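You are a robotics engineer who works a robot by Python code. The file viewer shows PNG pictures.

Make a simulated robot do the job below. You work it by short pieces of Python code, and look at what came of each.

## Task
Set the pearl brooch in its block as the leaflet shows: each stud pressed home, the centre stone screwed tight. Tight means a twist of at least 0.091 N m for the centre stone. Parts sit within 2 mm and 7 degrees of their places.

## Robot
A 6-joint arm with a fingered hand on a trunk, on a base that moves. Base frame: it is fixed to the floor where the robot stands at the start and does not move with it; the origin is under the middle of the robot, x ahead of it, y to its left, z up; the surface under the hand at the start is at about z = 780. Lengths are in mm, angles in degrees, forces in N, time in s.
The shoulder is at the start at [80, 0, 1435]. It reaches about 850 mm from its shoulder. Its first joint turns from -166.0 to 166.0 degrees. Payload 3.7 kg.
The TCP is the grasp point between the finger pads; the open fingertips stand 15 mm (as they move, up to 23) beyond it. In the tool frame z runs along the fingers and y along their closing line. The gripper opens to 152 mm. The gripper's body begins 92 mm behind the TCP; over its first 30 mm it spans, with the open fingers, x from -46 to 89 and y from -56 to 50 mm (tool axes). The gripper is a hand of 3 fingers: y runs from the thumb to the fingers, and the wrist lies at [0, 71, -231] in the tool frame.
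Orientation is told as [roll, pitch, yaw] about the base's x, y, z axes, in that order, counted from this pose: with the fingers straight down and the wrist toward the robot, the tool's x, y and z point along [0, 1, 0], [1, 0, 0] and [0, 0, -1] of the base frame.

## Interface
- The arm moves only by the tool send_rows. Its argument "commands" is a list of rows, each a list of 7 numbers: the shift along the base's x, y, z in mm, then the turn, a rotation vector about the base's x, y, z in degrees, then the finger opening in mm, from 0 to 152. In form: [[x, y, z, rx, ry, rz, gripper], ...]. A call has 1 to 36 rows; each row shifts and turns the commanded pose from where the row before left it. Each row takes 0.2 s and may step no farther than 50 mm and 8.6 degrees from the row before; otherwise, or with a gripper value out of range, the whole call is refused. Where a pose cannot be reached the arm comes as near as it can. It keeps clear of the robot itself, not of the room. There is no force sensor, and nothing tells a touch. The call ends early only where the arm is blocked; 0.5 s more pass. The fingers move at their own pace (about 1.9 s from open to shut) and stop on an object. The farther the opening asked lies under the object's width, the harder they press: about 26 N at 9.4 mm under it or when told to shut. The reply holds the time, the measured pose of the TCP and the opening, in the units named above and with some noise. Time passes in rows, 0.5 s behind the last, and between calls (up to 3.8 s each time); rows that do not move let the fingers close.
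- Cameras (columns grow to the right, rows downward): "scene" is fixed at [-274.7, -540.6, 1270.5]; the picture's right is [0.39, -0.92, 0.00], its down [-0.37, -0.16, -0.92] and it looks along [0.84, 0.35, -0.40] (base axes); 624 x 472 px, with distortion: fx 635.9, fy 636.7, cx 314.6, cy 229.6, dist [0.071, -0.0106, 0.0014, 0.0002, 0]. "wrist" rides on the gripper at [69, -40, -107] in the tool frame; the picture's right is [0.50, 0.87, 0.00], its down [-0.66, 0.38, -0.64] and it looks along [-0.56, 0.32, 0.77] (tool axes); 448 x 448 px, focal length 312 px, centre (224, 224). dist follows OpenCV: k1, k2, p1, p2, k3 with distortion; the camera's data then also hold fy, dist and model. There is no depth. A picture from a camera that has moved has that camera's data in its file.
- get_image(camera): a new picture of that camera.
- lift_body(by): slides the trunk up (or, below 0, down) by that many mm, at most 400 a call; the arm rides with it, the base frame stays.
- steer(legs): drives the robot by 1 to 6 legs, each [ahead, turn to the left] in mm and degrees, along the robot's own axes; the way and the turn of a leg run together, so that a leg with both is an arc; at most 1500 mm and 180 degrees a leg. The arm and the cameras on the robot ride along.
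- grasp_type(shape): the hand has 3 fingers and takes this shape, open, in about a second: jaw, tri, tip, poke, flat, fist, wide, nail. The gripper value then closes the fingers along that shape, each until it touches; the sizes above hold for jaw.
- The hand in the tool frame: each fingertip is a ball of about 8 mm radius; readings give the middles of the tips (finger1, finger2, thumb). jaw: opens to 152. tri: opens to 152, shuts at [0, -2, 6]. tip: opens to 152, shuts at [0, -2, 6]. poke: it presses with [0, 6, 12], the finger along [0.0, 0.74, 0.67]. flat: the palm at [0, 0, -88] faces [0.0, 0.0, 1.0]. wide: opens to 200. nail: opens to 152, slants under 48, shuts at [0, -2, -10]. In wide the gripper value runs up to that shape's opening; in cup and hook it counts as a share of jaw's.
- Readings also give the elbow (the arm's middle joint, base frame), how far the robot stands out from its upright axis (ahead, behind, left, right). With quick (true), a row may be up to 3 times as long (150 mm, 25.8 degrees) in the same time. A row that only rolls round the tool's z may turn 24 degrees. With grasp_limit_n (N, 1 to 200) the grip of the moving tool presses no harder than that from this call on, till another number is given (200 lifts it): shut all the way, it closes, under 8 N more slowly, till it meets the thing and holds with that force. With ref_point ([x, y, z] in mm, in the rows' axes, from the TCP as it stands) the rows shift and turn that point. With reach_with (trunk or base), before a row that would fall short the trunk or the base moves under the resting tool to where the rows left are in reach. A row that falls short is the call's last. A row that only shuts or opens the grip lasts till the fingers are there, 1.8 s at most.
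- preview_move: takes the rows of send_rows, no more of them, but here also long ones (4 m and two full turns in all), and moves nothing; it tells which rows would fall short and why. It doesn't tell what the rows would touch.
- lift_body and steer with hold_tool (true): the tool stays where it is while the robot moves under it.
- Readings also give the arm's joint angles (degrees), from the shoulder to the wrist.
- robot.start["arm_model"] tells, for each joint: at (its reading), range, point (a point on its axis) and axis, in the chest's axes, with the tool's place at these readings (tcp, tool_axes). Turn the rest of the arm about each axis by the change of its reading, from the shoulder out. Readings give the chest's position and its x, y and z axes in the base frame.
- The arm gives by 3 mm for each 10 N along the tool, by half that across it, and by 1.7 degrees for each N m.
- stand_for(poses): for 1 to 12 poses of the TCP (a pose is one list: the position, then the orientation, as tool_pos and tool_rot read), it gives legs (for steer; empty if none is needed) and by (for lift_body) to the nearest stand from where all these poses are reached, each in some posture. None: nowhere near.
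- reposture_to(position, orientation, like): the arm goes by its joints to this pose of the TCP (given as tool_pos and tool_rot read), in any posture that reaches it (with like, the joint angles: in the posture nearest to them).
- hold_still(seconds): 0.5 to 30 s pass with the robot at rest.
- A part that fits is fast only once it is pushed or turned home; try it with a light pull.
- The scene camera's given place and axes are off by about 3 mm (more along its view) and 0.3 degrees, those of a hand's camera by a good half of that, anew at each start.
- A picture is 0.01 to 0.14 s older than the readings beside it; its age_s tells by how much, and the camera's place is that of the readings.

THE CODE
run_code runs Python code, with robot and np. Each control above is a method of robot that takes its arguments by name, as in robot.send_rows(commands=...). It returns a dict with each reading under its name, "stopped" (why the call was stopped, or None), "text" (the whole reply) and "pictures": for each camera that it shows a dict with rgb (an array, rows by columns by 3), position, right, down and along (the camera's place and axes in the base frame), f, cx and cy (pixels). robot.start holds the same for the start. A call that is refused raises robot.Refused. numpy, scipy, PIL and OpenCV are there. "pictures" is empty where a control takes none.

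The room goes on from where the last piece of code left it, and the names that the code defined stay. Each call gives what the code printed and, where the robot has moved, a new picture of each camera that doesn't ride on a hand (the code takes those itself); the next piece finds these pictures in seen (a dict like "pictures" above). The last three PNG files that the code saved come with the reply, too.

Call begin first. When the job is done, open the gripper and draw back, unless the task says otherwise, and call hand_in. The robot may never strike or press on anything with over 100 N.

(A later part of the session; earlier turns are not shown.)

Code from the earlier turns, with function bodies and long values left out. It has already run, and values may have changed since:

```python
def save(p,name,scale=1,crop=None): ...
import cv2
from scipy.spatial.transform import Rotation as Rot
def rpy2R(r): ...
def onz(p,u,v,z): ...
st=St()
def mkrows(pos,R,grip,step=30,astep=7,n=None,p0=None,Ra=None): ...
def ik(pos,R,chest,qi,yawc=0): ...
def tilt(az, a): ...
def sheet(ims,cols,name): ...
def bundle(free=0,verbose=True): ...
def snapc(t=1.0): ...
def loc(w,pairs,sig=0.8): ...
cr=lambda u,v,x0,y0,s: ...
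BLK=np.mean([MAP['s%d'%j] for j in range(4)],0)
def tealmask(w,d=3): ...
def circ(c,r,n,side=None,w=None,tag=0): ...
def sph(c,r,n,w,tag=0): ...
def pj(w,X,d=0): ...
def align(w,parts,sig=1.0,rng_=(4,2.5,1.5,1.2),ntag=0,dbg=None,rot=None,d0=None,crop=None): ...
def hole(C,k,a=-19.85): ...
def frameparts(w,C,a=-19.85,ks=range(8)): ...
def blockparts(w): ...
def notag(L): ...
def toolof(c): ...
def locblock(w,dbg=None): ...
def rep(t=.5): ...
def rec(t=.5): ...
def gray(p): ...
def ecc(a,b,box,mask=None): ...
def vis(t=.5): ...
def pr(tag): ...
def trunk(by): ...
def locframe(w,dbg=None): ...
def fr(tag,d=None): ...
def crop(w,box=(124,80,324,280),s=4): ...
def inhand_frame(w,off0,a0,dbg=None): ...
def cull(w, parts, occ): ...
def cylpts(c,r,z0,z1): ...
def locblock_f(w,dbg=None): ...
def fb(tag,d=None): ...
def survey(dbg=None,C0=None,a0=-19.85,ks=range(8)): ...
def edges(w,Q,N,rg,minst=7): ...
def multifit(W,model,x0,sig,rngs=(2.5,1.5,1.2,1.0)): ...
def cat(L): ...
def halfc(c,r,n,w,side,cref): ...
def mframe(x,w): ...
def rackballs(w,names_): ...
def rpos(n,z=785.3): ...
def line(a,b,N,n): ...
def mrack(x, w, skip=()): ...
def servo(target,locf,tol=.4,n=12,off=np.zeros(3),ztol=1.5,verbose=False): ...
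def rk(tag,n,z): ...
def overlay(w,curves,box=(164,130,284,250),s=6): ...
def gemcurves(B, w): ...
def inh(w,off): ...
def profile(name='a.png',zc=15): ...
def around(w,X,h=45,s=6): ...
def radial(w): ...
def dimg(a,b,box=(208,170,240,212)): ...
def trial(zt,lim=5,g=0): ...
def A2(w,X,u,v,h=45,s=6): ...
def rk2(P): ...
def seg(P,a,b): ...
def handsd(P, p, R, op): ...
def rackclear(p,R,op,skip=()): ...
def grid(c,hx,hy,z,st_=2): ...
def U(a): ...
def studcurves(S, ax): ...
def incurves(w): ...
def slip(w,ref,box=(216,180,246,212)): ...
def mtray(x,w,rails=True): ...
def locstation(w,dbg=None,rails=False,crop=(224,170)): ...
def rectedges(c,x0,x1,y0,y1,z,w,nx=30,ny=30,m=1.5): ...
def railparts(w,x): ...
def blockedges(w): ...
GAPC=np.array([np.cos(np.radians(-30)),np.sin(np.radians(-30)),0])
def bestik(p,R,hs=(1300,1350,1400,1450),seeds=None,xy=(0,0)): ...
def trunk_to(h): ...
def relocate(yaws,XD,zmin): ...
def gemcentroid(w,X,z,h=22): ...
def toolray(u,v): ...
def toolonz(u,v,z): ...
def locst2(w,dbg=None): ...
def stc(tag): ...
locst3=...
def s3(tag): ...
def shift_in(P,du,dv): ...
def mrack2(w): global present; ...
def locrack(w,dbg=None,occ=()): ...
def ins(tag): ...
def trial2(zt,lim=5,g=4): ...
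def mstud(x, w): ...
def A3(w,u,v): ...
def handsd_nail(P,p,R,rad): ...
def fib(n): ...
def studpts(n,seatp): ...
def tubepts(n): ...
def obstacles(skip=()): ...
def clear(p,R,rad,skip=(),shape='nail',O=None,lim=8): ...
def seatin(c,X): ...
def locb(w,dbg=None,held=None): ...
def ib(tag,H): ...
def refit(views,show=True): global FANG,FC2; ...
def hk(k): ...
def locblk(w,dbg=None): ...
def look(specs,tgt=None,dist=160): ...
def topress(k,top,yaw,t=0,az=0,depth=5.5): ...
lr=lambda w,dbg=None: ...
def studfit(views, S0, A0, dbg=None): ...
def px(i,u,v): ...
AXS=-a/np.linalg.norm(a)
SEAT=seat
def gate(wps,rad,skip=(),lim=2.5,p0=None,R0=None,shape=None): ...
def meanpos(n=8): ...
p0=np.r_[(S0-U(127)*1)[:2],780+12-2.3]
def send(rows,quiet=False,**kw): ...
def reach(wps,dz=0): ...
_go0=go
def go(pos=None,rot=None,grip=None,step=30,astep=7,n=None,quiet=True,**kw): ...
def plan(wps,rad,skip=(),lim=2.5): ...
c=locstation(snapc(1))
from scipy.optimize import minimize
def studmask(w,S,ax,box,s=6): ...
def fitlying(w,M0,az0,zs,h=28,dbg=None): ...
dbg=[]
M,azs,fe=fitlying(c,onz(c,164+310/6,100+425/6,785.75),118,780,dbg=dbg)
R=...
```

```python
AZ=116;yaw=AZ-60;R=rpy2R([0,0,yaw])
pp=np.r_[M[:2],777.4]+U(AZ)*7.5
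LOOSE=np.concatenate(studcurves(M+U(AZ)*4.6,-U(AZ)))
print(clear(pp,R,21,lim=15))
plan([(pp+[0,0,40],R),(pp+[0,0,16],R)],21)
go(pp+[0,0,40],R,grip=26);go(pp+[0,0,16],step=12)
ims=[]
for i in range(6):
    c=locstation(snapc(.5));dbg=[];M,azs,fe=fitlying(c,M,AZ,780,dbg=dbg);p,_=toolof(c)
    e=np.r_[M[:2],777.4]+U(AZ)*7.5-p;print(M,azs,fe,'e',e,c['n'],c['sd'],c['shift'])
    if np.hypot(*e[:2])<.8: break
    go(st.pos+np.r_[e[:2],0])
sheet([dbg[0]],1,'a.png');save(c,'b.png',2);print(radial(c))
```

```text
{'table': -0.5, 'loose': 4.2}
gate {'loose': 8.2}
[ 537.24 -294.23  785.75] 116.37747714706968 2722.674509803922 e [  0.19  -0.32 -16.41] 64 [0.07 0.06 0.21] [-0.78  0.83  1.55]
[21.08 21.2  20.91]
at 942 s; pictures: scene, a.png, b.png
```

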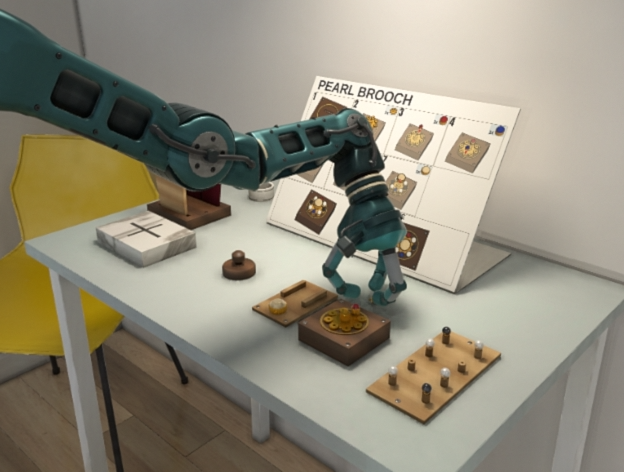

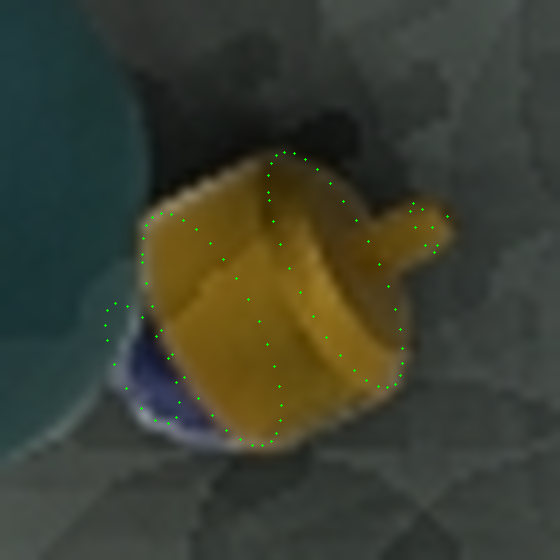

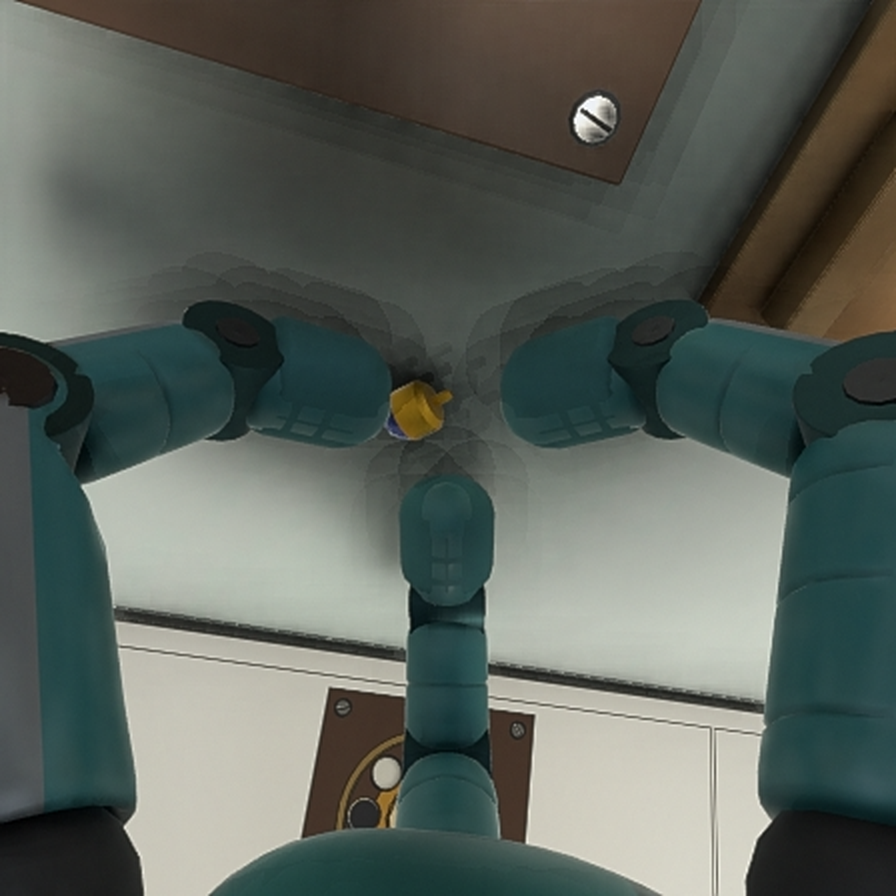

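```python
bx=(164,130,284,250);ims=[]
trunk(-13);c=locstation(snapc(.5));z=toolof(c)[0][2];print(z,c['tips'][:,2])
trunk(-np.clip(z-777.4,2.5,3.6));c=locstation(snapc(.5));print(toolof(c)[0][2],c['tips'][:,2]);ims.append(crop(c,bx,5))
go(grip=7,n=8,grasp_limit_n=5);c=snapc(1);print(c['op'],radial(c),c['tips'][:,2]);ims.append(crop(c,bx,5))
trunk(5);c=snapc(.5);print(c['op'],radial(c),c['tips'][:,2]);ims.append(crop(c,bx,5))
sheet(ims,3,'a.png')
```

```text
780.8560786178581 [-10.1  -8.6 -10.2]
779.5104188264771 [-10.1 -10.6 -10.2]
13.5 [ 9.36 12.34 14.9 ] [-13.2 -11.2 -11.7]
12.3 [ 9.36 11.78 15.6 ] [-13.2 -11.2 -10.3]
at 949 s; pictures: scene, a.png
```

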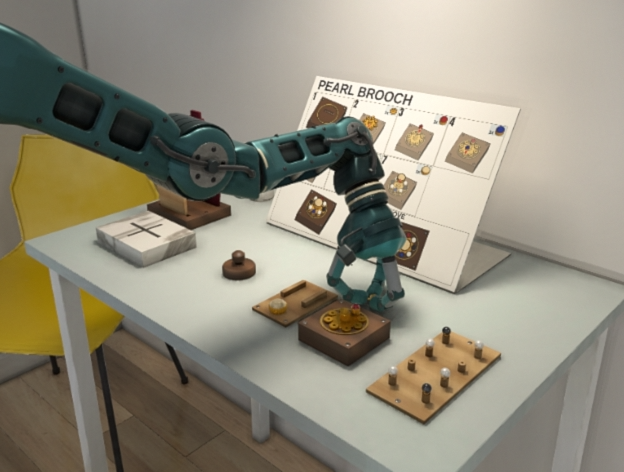

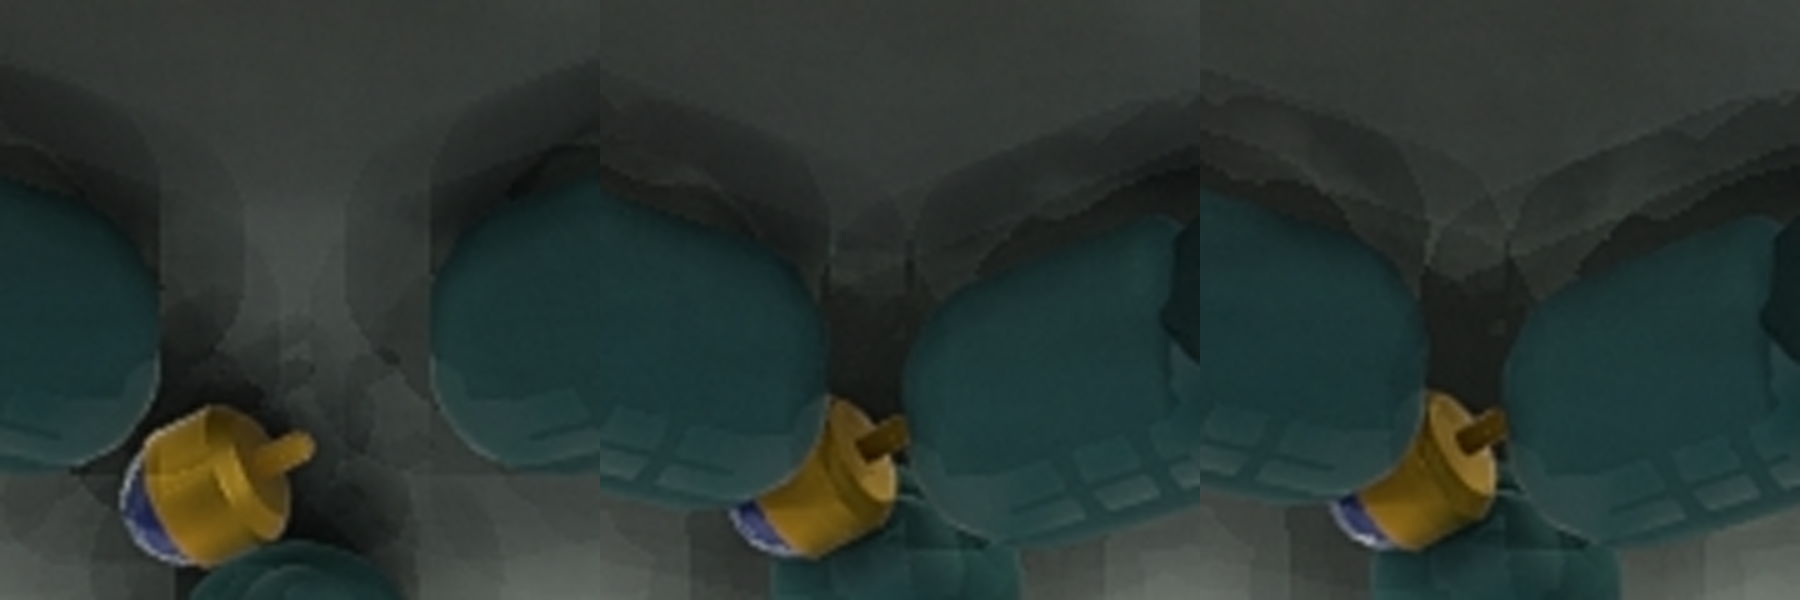

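```python
LOOSE=None
trunk(6);zc=st.pos[2]
P=np.array([540,-293,zc]);R=rpy2R([0,0,139])
plan([(P,R)],16);print(clear(np.r_[P[:2],778],R,21,lim=15))
go(P,R,astep=4);c=snapc(.5);ims=[crop(c,bx,5)];print(c['op'],radial(c),c['tips'][:,2],st.last['joint angles'],c['tp'],st.pos)
for by in (-7,-2,-1.5):
    trunk(by);c=locstation(snapc(.5));print(toolof(c)[0],c['tp'],st.pos,radial(c),c['tips'][:,2])
ims.append(crop(c,bx,5));sheet(ims,2,'a.png')
```

```text
gate {'block': 4.6}
{'table': 0.1, 'block': 8.5}
11.3 [ 9.16 12.89 15.8 ] [-13.6  -9.6  -9.6] [31.3, 32.8, 0.0, 72.8, -6.8, -66.2, -169.8] [ 541.  -294.4  786. ] [ 540.   -293.    787.94]
[ 539.06 -291.82  779.26] [ 540.  -293.2  778.2] [ 540.   -293.    780.94] [ 9.16 12.89 15.8 ] [-13.6  -9.6  -9.6]
[ 537.19 -291.59  778.37] [ 541.  -294.7  778.3] [ 540.   -293.    778.94] [ 9.16 11.6  14.2 ] [-13.6  -9.4 -10.1]
[ 537.28 -291.33  777.88] [ 541.1 -294.8  778. ] [ 540.   -293.    777.44] [ 9.16 11.6  14.2 ] [-13.6  -9.4 -10.1]
at 959 s; pictures: scene, a.png
```

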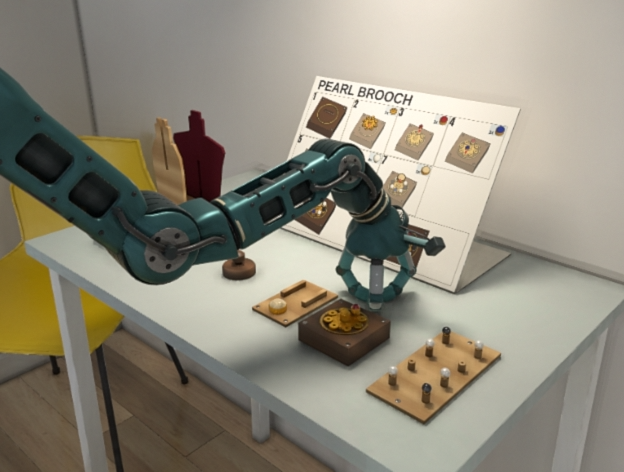

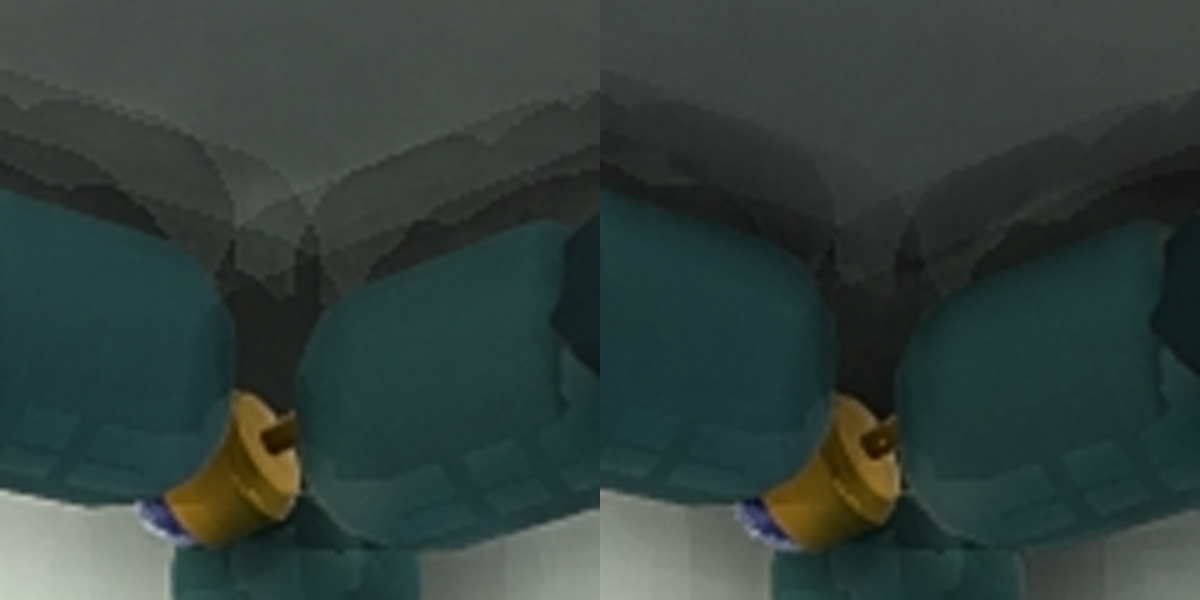

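```python
trunk(1.6);ims=[]
go(grip=17,n=6);c=snapc(.5);ims.append(crop(c,bx,5))
go(grip=23,n=3);c=snapc(.5);ims.append(crop(c,bx,5))
trunk(18);c=snapc(.5);ims.append(crop(c,bx,5))
M=np.r_[st.pos[:2]-U(199)[:2]*7.5,785.75]
R=rpy2R([0,0,80]);P=np.r_[M[:2]-U(200)[:2]*7,st.pos[2]+3]
plan([(st.pos+[0,0,8],st.R),(P+[0,0,5],R),(P,R)],21)
go(st.pos+[0,0,8]);go(P+[0,0,5],R,grip=26);go(P)
c=locstation(snapc(.5));dbg=[];M,azs,fe=fitlying(c,M,199,780,dbg=dbg);print(M,azs,fe,toolof(c)[0],c['n'],c['sd'],c['shift'])
ims.append(cv2.resize(dbg[0],(600,600)));sheet(ims,2,'a.png')
```

```text
gate {}
[ 547.02 -291.73  785.75] 204.91771206675236 2871.211764705882 [ 553.67 -288.96  800.55] 28 [0.07 0.2  0.33] [-0.24 -0.2   2.56]
at 969 s; pictures: scene, a.png
```

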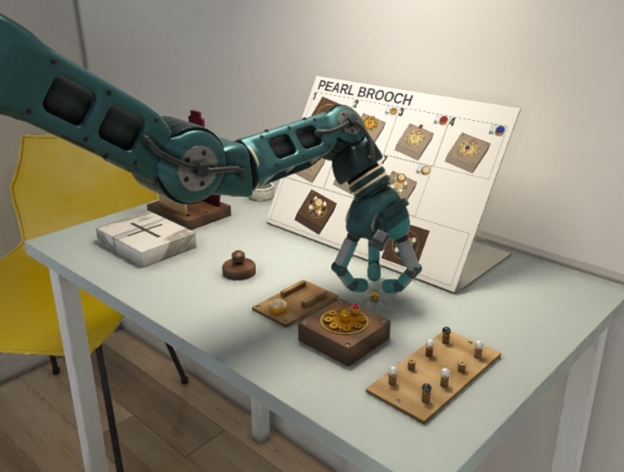

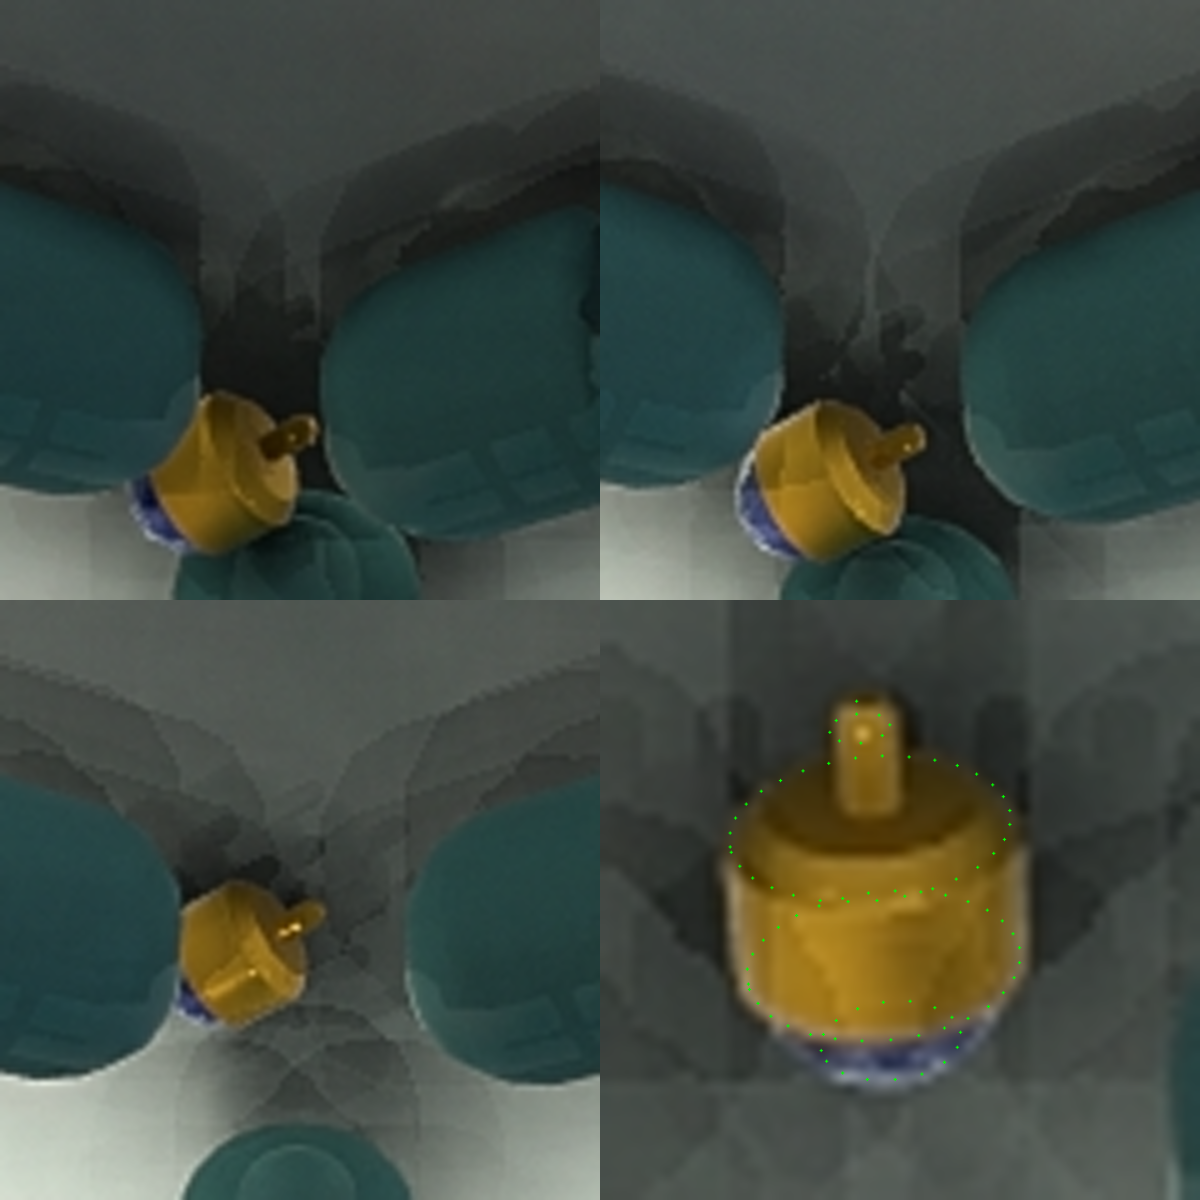

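```python
print(st.pos,meanpos(4))
trunk(-12);c=snapc(.5);dbg=[];M2,azs,fe=fitlying(c,M,203,780,dbg=dbg);p,R=toolof(c);print(R.T@(M2-p),azs,p,c['tips'][:,2])
ims=[cv2.resize(dbg[0],(600,600))]
for by in (-5,-2,-1.2):
    trunk(by);c=snapc(.5);print(st.pos[2],c['tp'],c['tips'][:,2])
M2,azs,fe=fitlying(c,M,203,780,dbg=dbg);p,R=toolof(c);print(R.T@(M2-p),azs,p,c['tips'][:,2])
ims.append(crop(c,bx,5));sheet(ims,2,'a.png')
```

```text
[ 553.67 -288.16  800.04] [ 553.25 -289.5   799.28]
[ 6.85 -3.29  1.81] 202.67677129085496 [ 552.52 -289.59  787.57] [ -9.7 -10.3 -10.1]
783.0439213821418 [ 552.2 -291.7  781.7] [ -9.7 -10.3 -10.1]
781.0439213821418 [ 553.5 -289.7  779.2] [ -9.7 -10.3 -10.1]
779.8439213821417 [ 552.9 -290.5  779.2] [ -9.7 -10.3 -10.1]
[ 6.58 -4.2  -6.78] 201.69495531035395 [ 553.16 -288.67  778.99] [ -9.7 -10.3 -10.1]
at 976 s; pictures: scene, a.png
```

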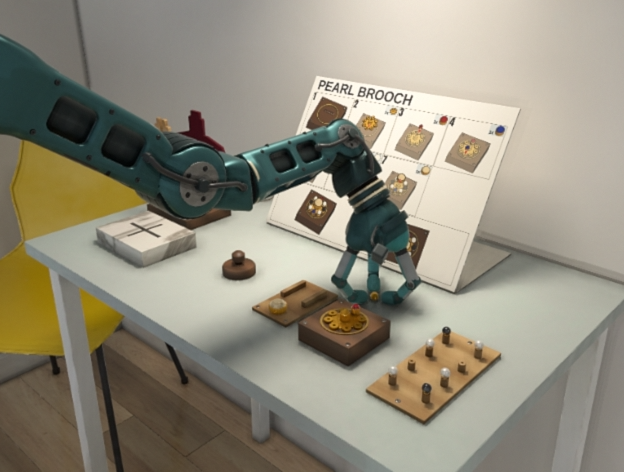

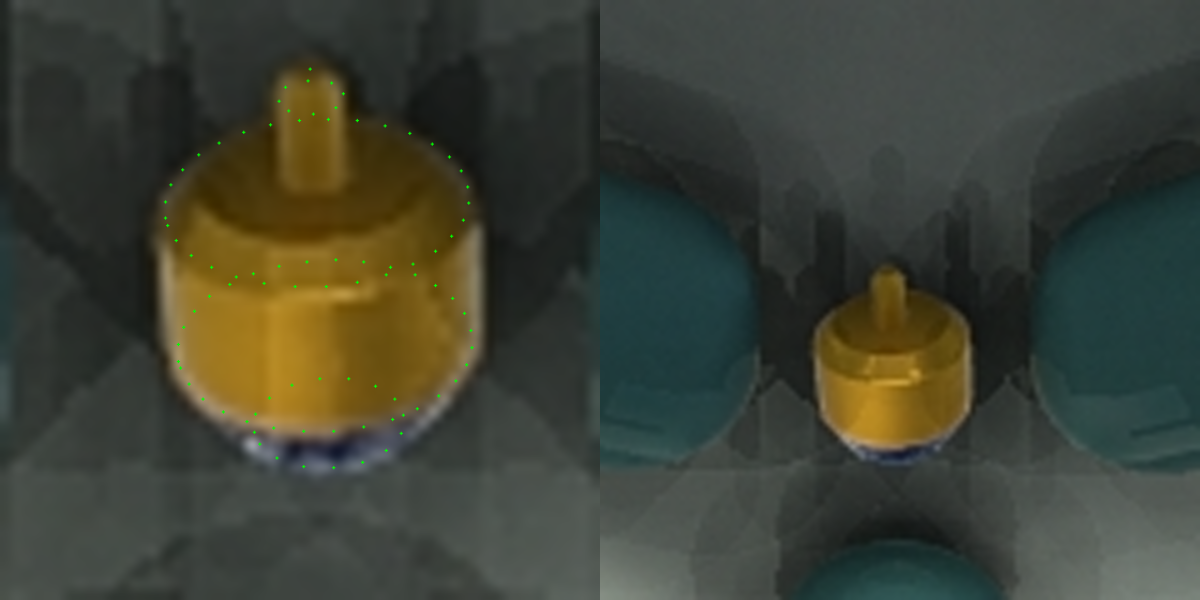

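```python
trunk(-1.5);c=snapc(.5);print(st.pos[2],c['tp'],c['tips'][:,2]);ims=[crop(c,bx,5)]
go(grip=6,n=8,grasp_limit_n=5);c=snapc(1);print(c['op'],radial(c),c['tips'][:,2]);ims.append(crop(c,bx,5))
trunk(6);c=snapc(.5);print(c['op'],radial(c),c['tips'][:,2])
PINCH=GAPC*7.5+[0,0,-8.3];A_in=-GAPC;S_in=PINCH-A_in*4.6
ims.append(overlay(c,incurves(c),bx,5))
sheet(ims,3,'a.png')
```

```text
778.3439213821417 [ 552.9 -290.6  778.8] [ -9.7 -10.3 -10.1]
12.2 [12.07  9.48 15.1 ] [-11.6 -12.8 -10.9]
10.9 [12.48  9.48 14.7 ] [-10.3 -12.8 -10.3]
at 981 s; pictures: scene, a.png
```

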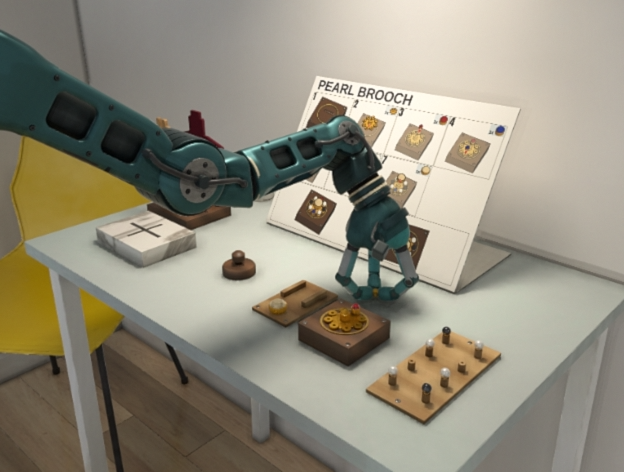

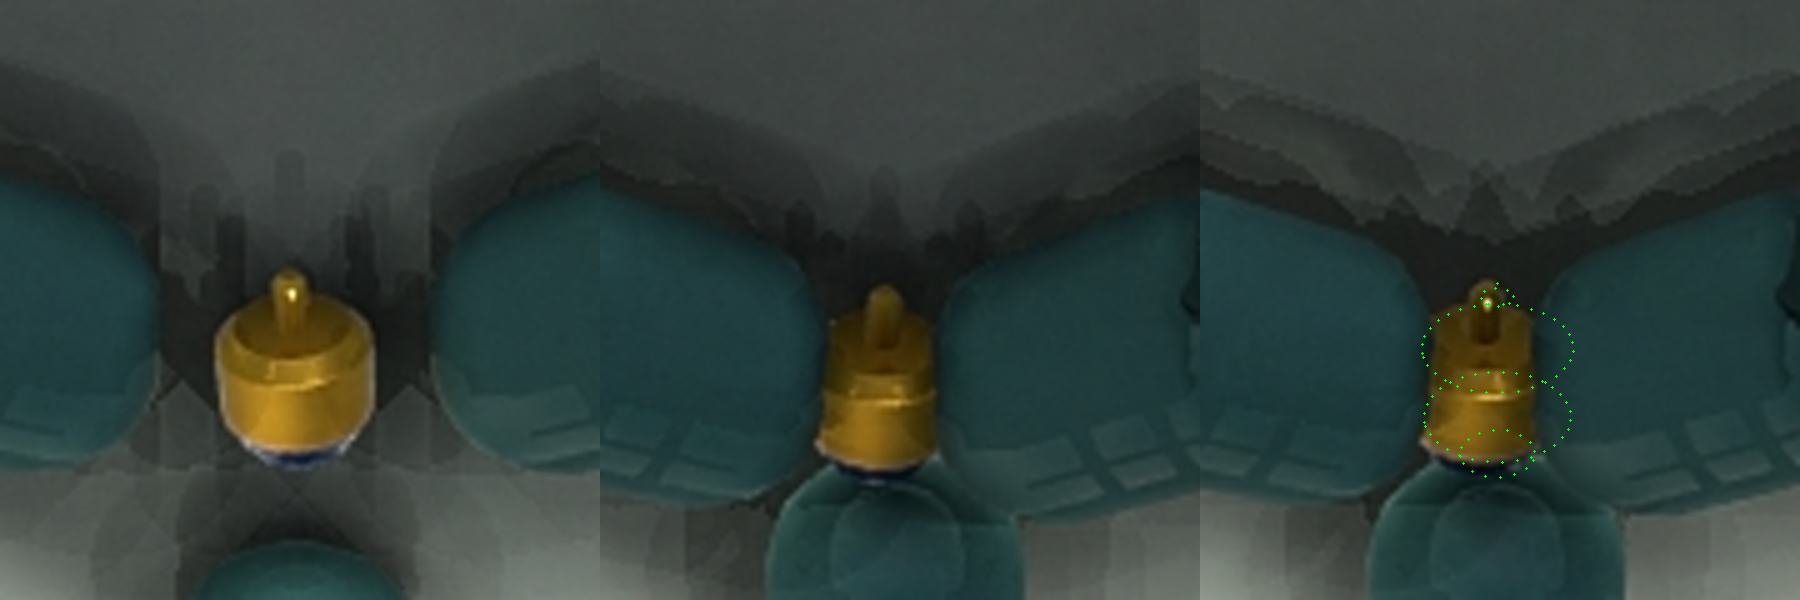

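```python
S_in=shift_in(S_in,-3,.6);PINCH=S_in+A_in*4.6;print(PINCH)
MC=np.r_[BLK[:2]+U(25.2)[:2]*56.3,813.75];R=rpy2R([0,0,85.2]);pc=MC-R@PINCH
R3=tilt(205.2,28)@R;p3=MC-R3@(GAPC*7.8+[0,0,-9.3])
print(pc,clear(pc,R,14,lim=12),clear(pc,R,19.5,lim=12),clear(p3,R3,17.8,lim=12))
trunk(50);print(st.last['chest position'],st.pos)
plan([(pc+[0,0,28],R),(pc+[0,0,8],R)],15)
go(pc+[0,0,28],R,step=12);go(pc+[0,0,8],step=10)
c,e=servo(MC+[0,0,7],locst2,off=PINCH,tol=.5,n=8)
sheet([overlay(c,incurves(c),bx,6)],1,'a.png');save(c,'b.png',2)
```

```text
[ 5.78 -4.64 -8.45]
[ 483.7  -258.18  805.3 ] {'block': -0.4} {'block': -0.4} {'block': -0.4, 'table': 4.7}
[0.1, -1.1, 1293.5] [ 553.67 -288.16  834.34]
gate {'block': 7.6}
servo 3 err [ 0.42  0.14 -0.53] n 222 med 0.2 sd [0.02 0.02 0.04]
at 988 s; pictures: scene, a.png, b.png
```

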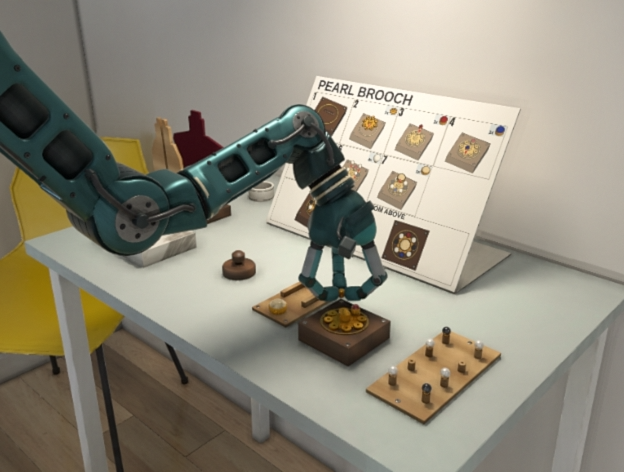

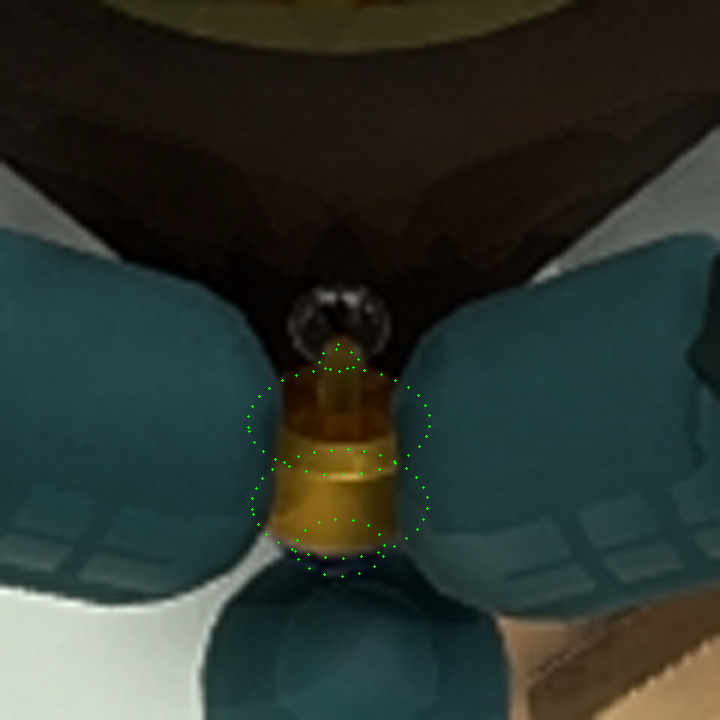

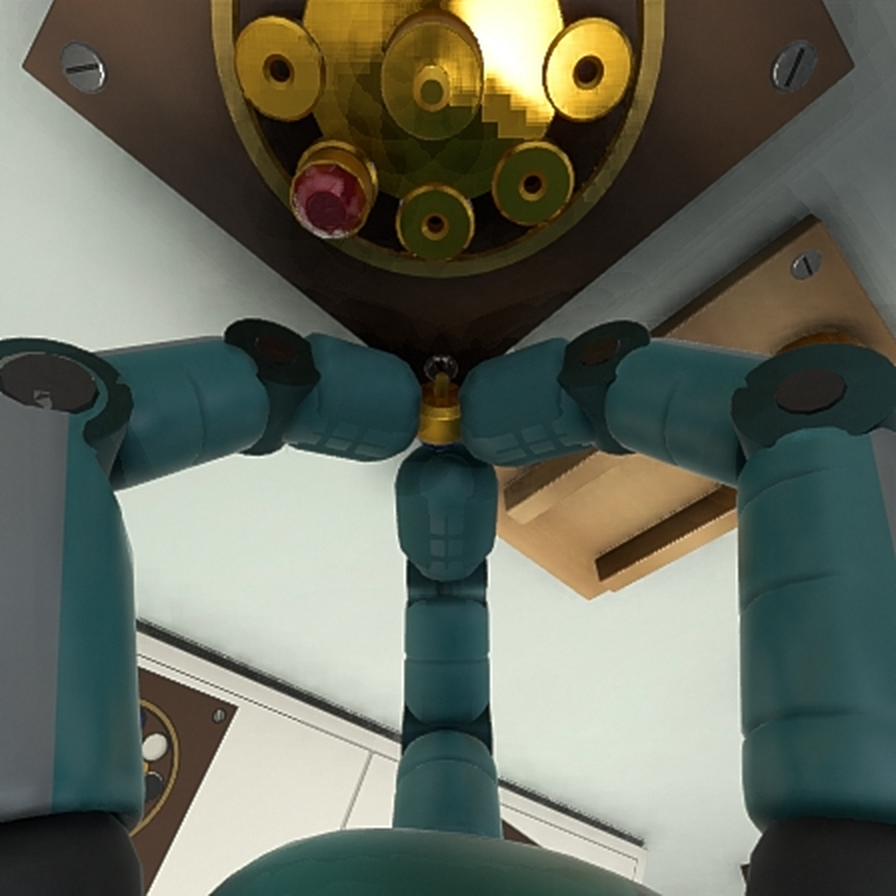

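```python
ims=[]
for by in (-6.2,-1.3):
    trunk(by);c=locst2(snapc(.5));p,R=toolof(c);print(p+R@PINCH-MC,p-st.pos,c['tips'][:,2])
ims.append(overlay(c,incurves(c),bx,5))
go(grip=17,n=8);c=locst2(snapc(1));ims.append(overlay(c,incurves(c),bx,5));print(radial(c))
sheet(ims,2,'a.png')
```

```text
[-0.82 -0.26  1.16] [-0.69  0.2  -0.35] [-10.6 -12.8 -10.3]
[-0.82 -0.28  0.69] [-0.69  0.18  0.48] [-10.6 -12.8 -10.3]
[14.79 11.58 18.3 ]
at 994 s; pictures: scene, a.png
```

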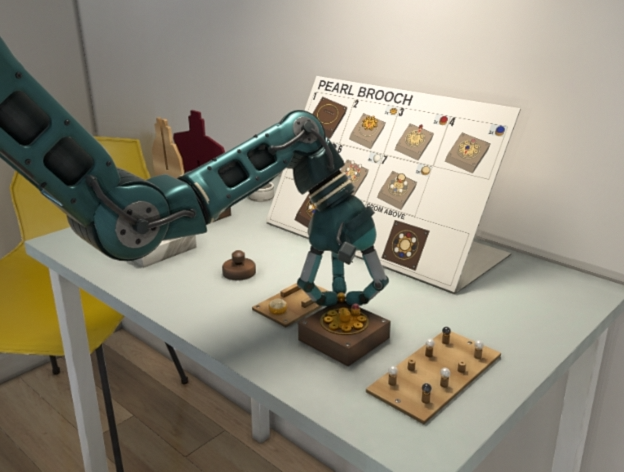

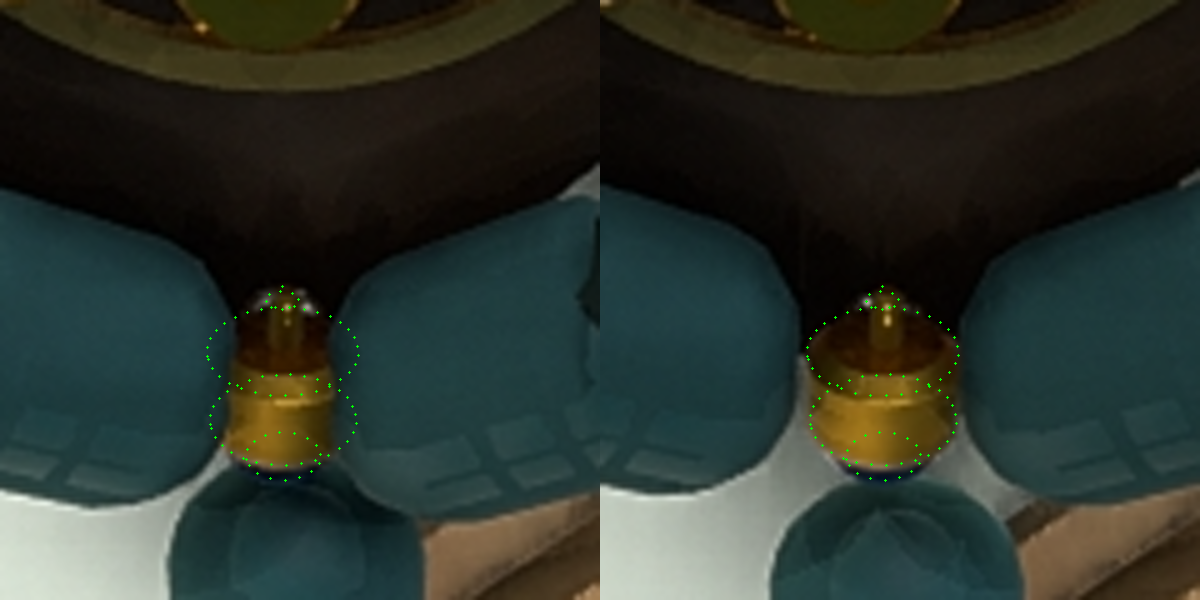

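```python
p,R=toolof(c);SEAT=p+R@S_in;AXS=R@A_in;SEAT[2]=813.75;print(SEAT,AXS)
go(grip=23,n=4);c=locst3(snapc(.5));ims=[overlay(c,studcurves(SEAT,AXS),bx,5)]
trunk(16);c=locst3(snapc(1));ims.append(overlay(c,studcurves(SEAT,AXS),(164,110,284,230),5))
sheet(ims,2,'a.png');print(st.last['chest position'])
```

```text
[ 472.61 -264.59  813.75] [ 0.9   0.43 -0.  ]
[-0.2, -0.1, 1301.8]
at 997 s; pictures: scene, a.png
```

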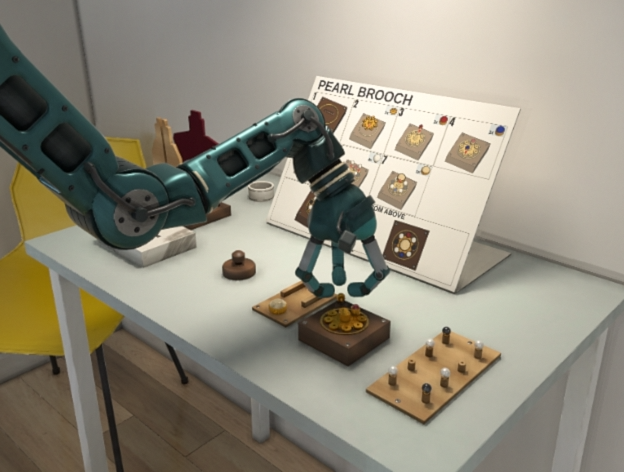

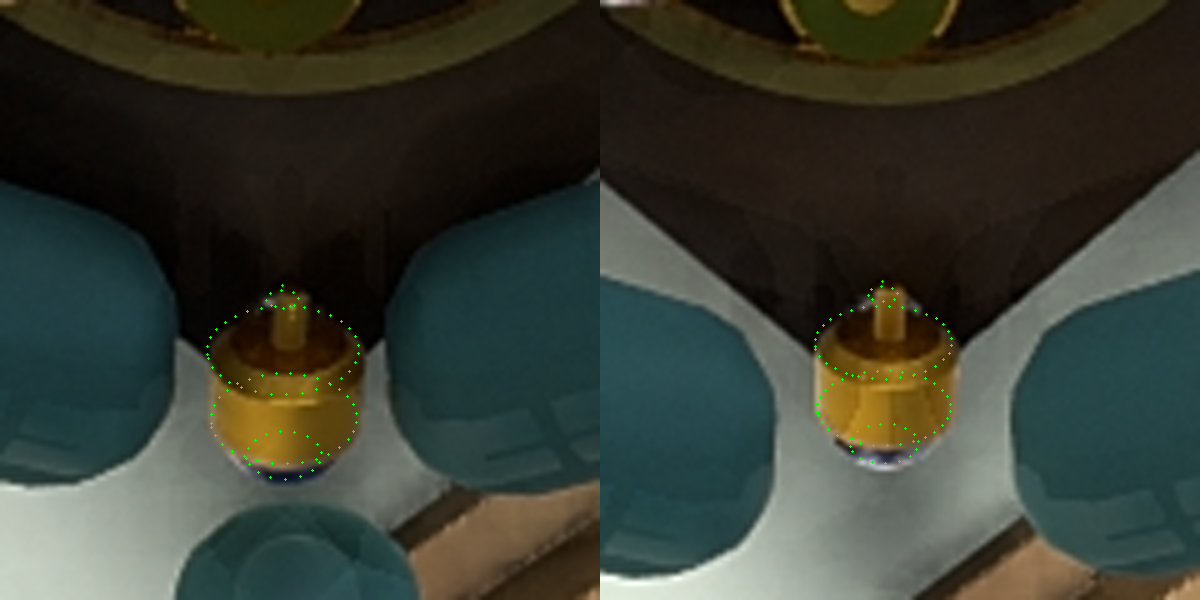

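```python
SEAT=SEAT+U(115.2)*.4+U(25.2)*.3;MID=SEAT+AXS*4.6;LOOSE=np.concatenate(studcurves(SEAT,AXS))
PINCH=GAPC*7.8+[0,0,-9.3];p3=MID-R3@PINCH
trunk(12);trunk_to(1262)
print(clear(p3,R3,17.75,lim=12),[clear(p3+[0,0,h],R3,17.75,lim=5) for h in (3,6,9,12)])
plan([(p3+[0,0,32],R3),(p3+[0,0,17],R3)],19);print(reach([(p3+[0,0,32],R3),(p3+[0,0,17],R3)]))
go(p3+[0,0,32],R3,grip=19.5,astep=4);go(p3+[0,0,17],step=8)
c,e=servo(MID+[0,0,16],locst3,off=PINCH,tol=.4,n=10)
sheet([overlay(c,studcurves(SEAT,AXS),(164,110,284,230),6)],1,'a.png');print(radial(c))
```

```text
trunk [0.8, -0.8, 1264.4] tool moved [ 0.3 -0.2 -0.1] None [24.8, 29.7, 0.0, 85.6, -37.6, -97.4, -121.1] [261.1, -83.6, 983.2]
{'block': -0.6, 'loose': 1.4, 'table': 4.8} [{'loose': 1.6, 'block': 1.7}, {'loose': 2.1, 'block': 4.2}, {'loose': 2.9}, {'loose': 4.5}]
gate {'loose': 7.5, 'block': 9.4}
(np.float64(3.5931120316438547e-12), np.float64(48.0803524243029), array([  16.28,   42.7 ,    0.  ,   48.08,  -58.14,  -96.93, -115.17]))
servo 6 err [-0.35 -0.04 -0.3 ] n 260 med 0.2 sd [0.02 0.02 0.05] 
[17.29 17.85 17.8 ]
at 1008 s; pictures: scene, a.png
```

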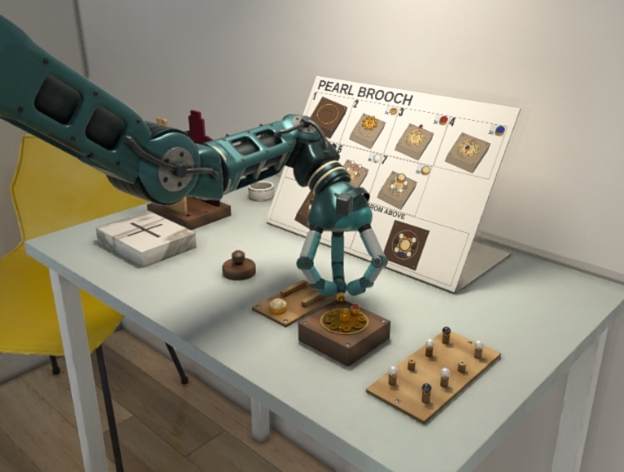

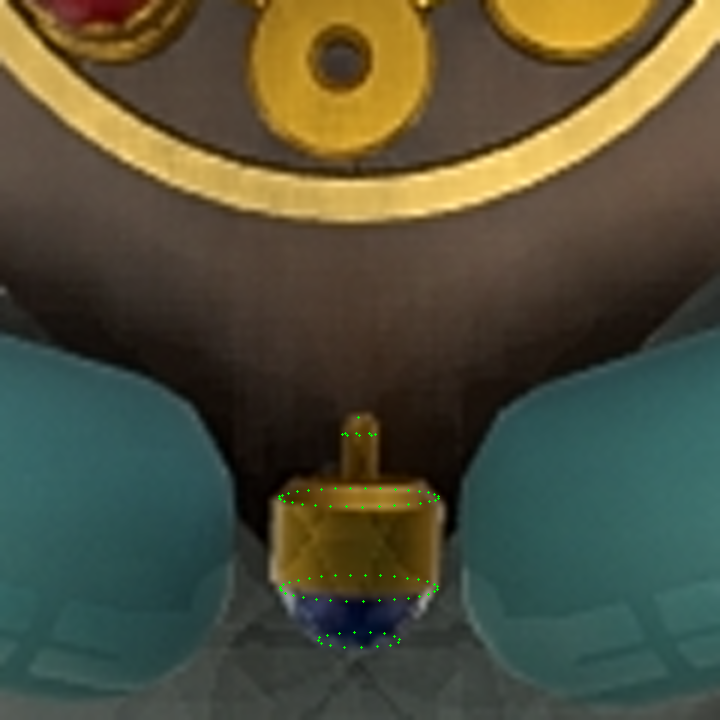

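```python
ims=[]
for by in (-8,-5,-2.6):
    trunk(by);c=locst3(snapc(.5));p,R=toolof(c);print(p+R@PINCH-MID,p-st.pos,c['tips'][:,2]);ims.append(overlay(c,studcurves(SEAT,AXS),bx,5))
sheet(ims,3,'a.png')
```

```text
[-0.25  0.71  8.31] [ 0.31  2.89 -0.44] [-10.  -10.2 -10.7]
[0.14 0.44 2.95] [ 0.72  2.64 -0.8 ] [-10.  -10.2 -10.7]
[0.32 0.16 1.19] [0.88 2.35 0.04] [ -9.5 -10.2 -10.7]
at 1012 s; pictures: scene, a.png
```

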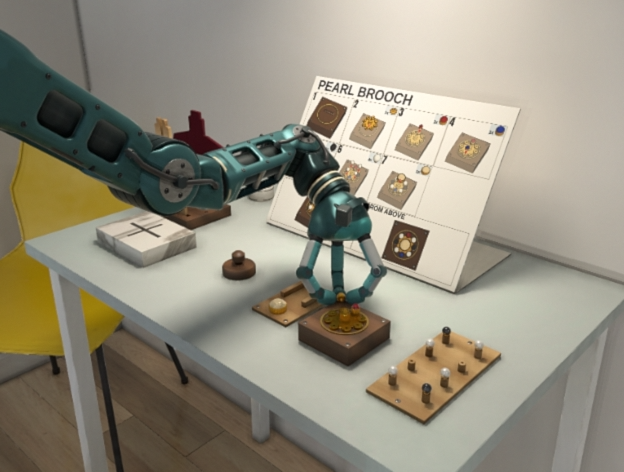

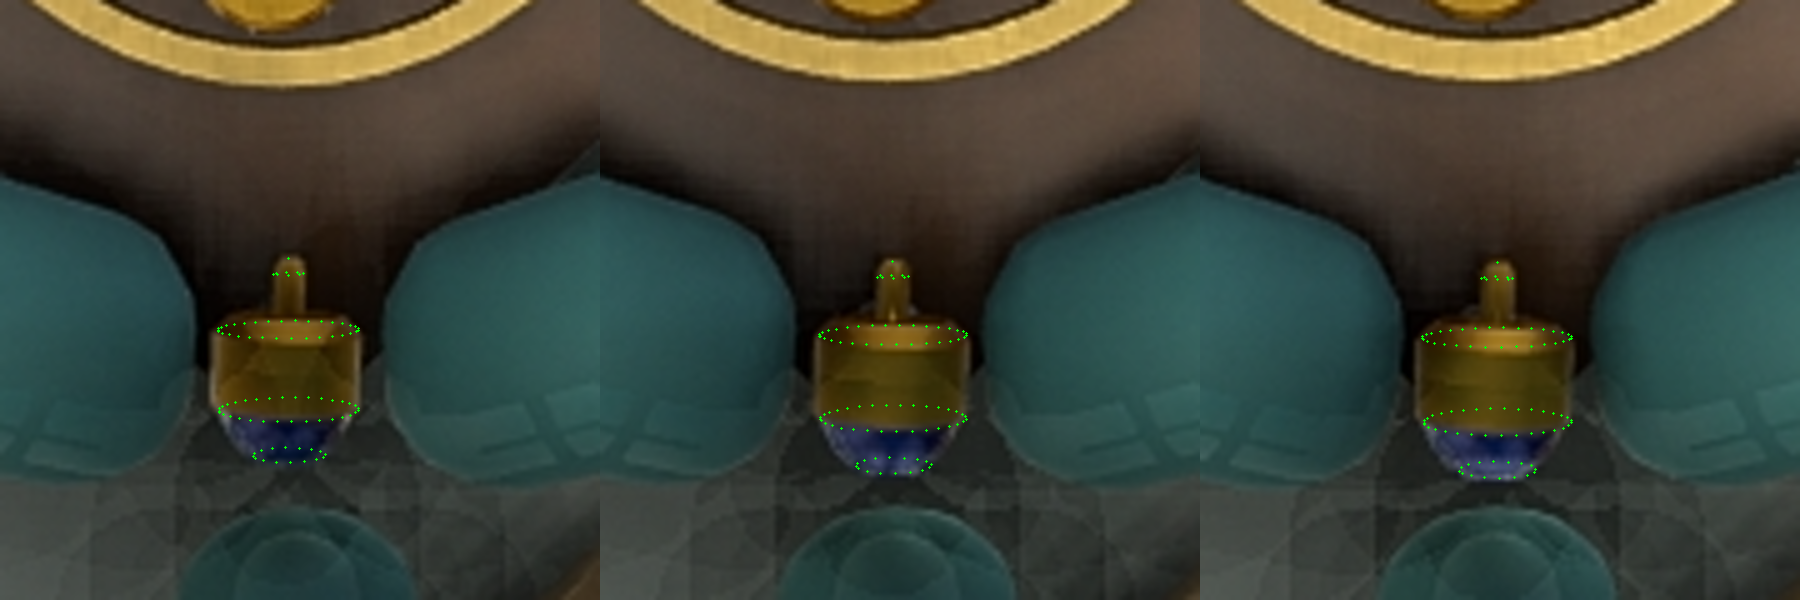

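```python
go(grip=7,n=8,grasp_limit_n=5);c=locst3(snapc(1));p,R=toolof(c);S_in=R.T@(SEAT-p);A_in=R.T@AXS;print(S_in,A_in,radial(c),c['tips'][:,2]);ims=[overlay(c,incurves(c),bx,5)]
trunk(4);c=snapc(.5);ims.append(overlay(c,incurves(c),bx,5))
trunk(6);c=snapc(.5);ims.append(overlay(c,incurves(c),bx,5));print(radial(c),c['tips'][:,2])
sheet(ims,3,'a.png')
```

```text
[ 9.85 -6.04 -5.38] [-0.76  0.45 -0.47] [14.05  9.62 14.1 ] [ -9.9 -13.6 -10.7]
[14.05  9.62 14.3 ] [ -9.9 -13.6  -9.9]
at 1017 s; pictures: scene, a.png
```

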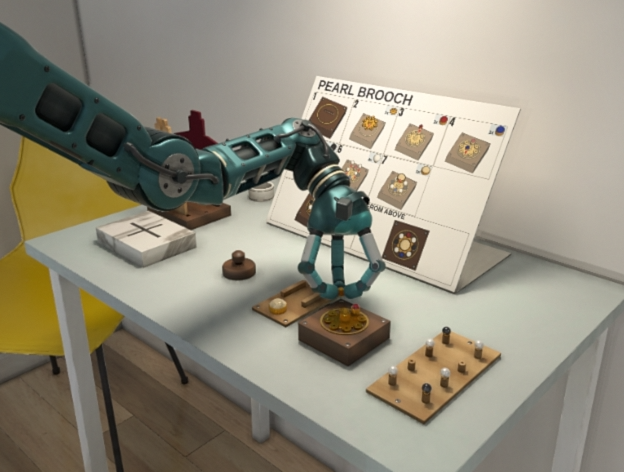

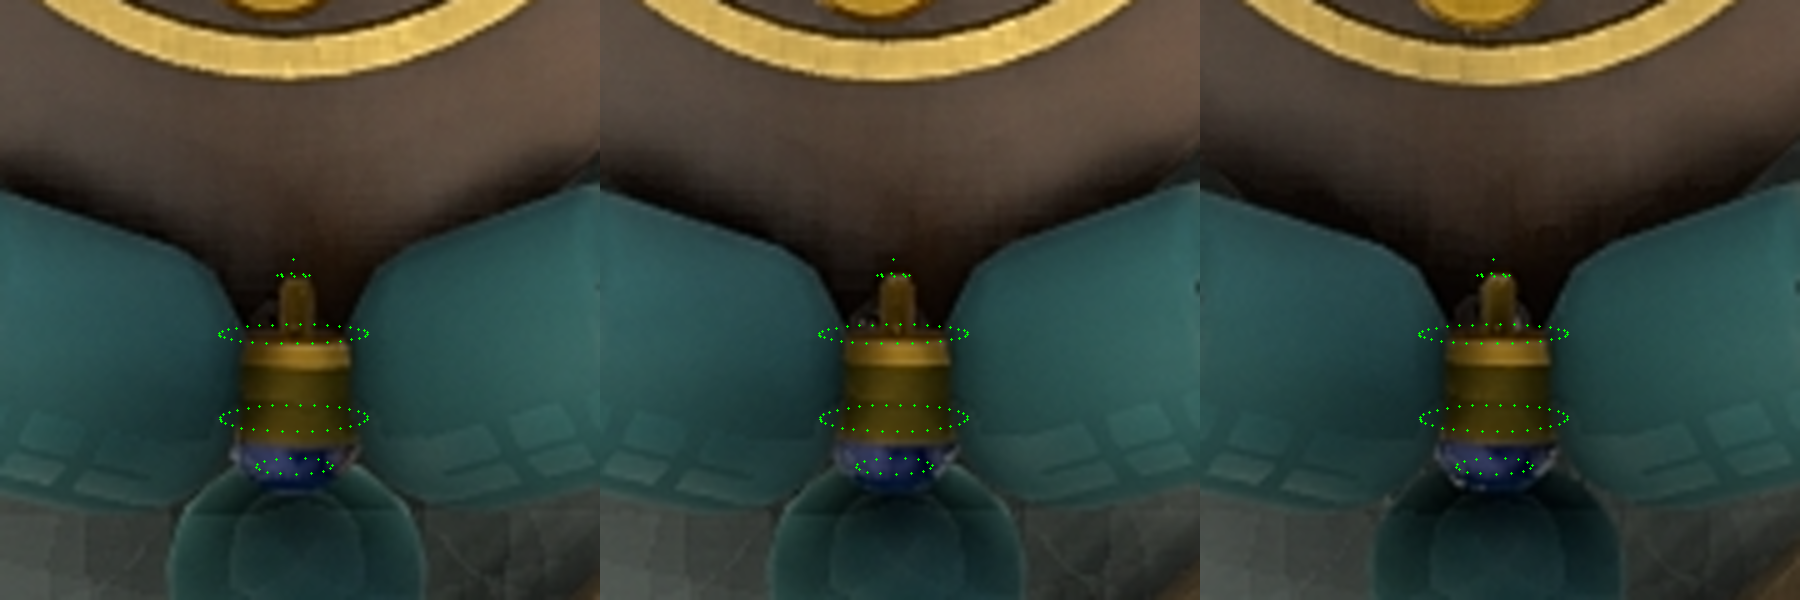

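```python
S_in=shift_in(S_in,.6,2.8);LOOSE=None
R4=tilt(7,50)@rpy2R([0,0,67]);TIP=S_in-A_in*3.2;T=rpos('red',798)
p4=T-R4@TIP;print('axis',R4@A_in,p4)
for dz in (4,0,-2.6): print(dz,clear(p4+[0,0,dz],R4,14,lim=12),clear(p4+[0,0,dz],R4,18.5,lim=12))
trunk(25);print(st.pos,st.last['chest position'])
Rm=rpy2R([0,0,67])
wps=[(np.array([440,-340,870.]),Rm),(p4+[0,0,50],R4),(p4+[0,0,10],R4)]
for dz in (-30,0,30,60): print(dz,reach(wps,dz))
gate(wps,14)
```

```text
axis [0.21 0.03 0.98] [ 422.52 -448.21  805.44]
4 {'red': 3.8, 'plate': 7.8, 'Pc': 10.1, 'blue': 11.9} {'red': 5.4, 'plate': 6.1, 'blue': 8.7}
0 {'red': 1.0, 'plate': 3.8, 'Pc': 9.6, 'table': 9.7, 'blue': 10.1} {'plate': 2.1, 'red': 3.2, 'blue': 7.2, 'table': 8.2, 'Pd': 11.3}
-2.6 {'red': -0.3, 'plate': 1.3, 'table': 7.1, 'blue': 9.3, 'Pc': 9.7, 'K2': 11.1} {'plate': -0.5, 'red': 2.9, 'table': 5.6, 'blue': 6.6, 'K2': 10.7, 'Pd': 10.9}
[ 478.64 -263.25  838.03] [0.4, 0.1, 1280.8]
-30 (np.float64(1.5896075655951218e-11), np.float64(48.3), array([  65.87,   26.36,    0.  ,   77.81,   12.86,  -63.69, -118.89]))
0 (np.float64(4.173141273970153e-12), np.float64(48.3), array([  65.87,   26.02,    0.  ,   71.86,   13.67,  -57.56, -120.55]))
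30 (np.float64(1.7344673070919045e-11), np.float64(48.3), array([  65.87,   26.36,    0.  ,   64.77,   14.87,  -51.02, -122.6 ]))
60 (np.float64(8.126614728269293e-12), np.float64(48.3), array([  65.87,   27.58,    0.  ,   56.06,   16.75,  -43.8 , -125.37]))
gate {'red': 8.7}
at 1018 s; pictures: scene
```

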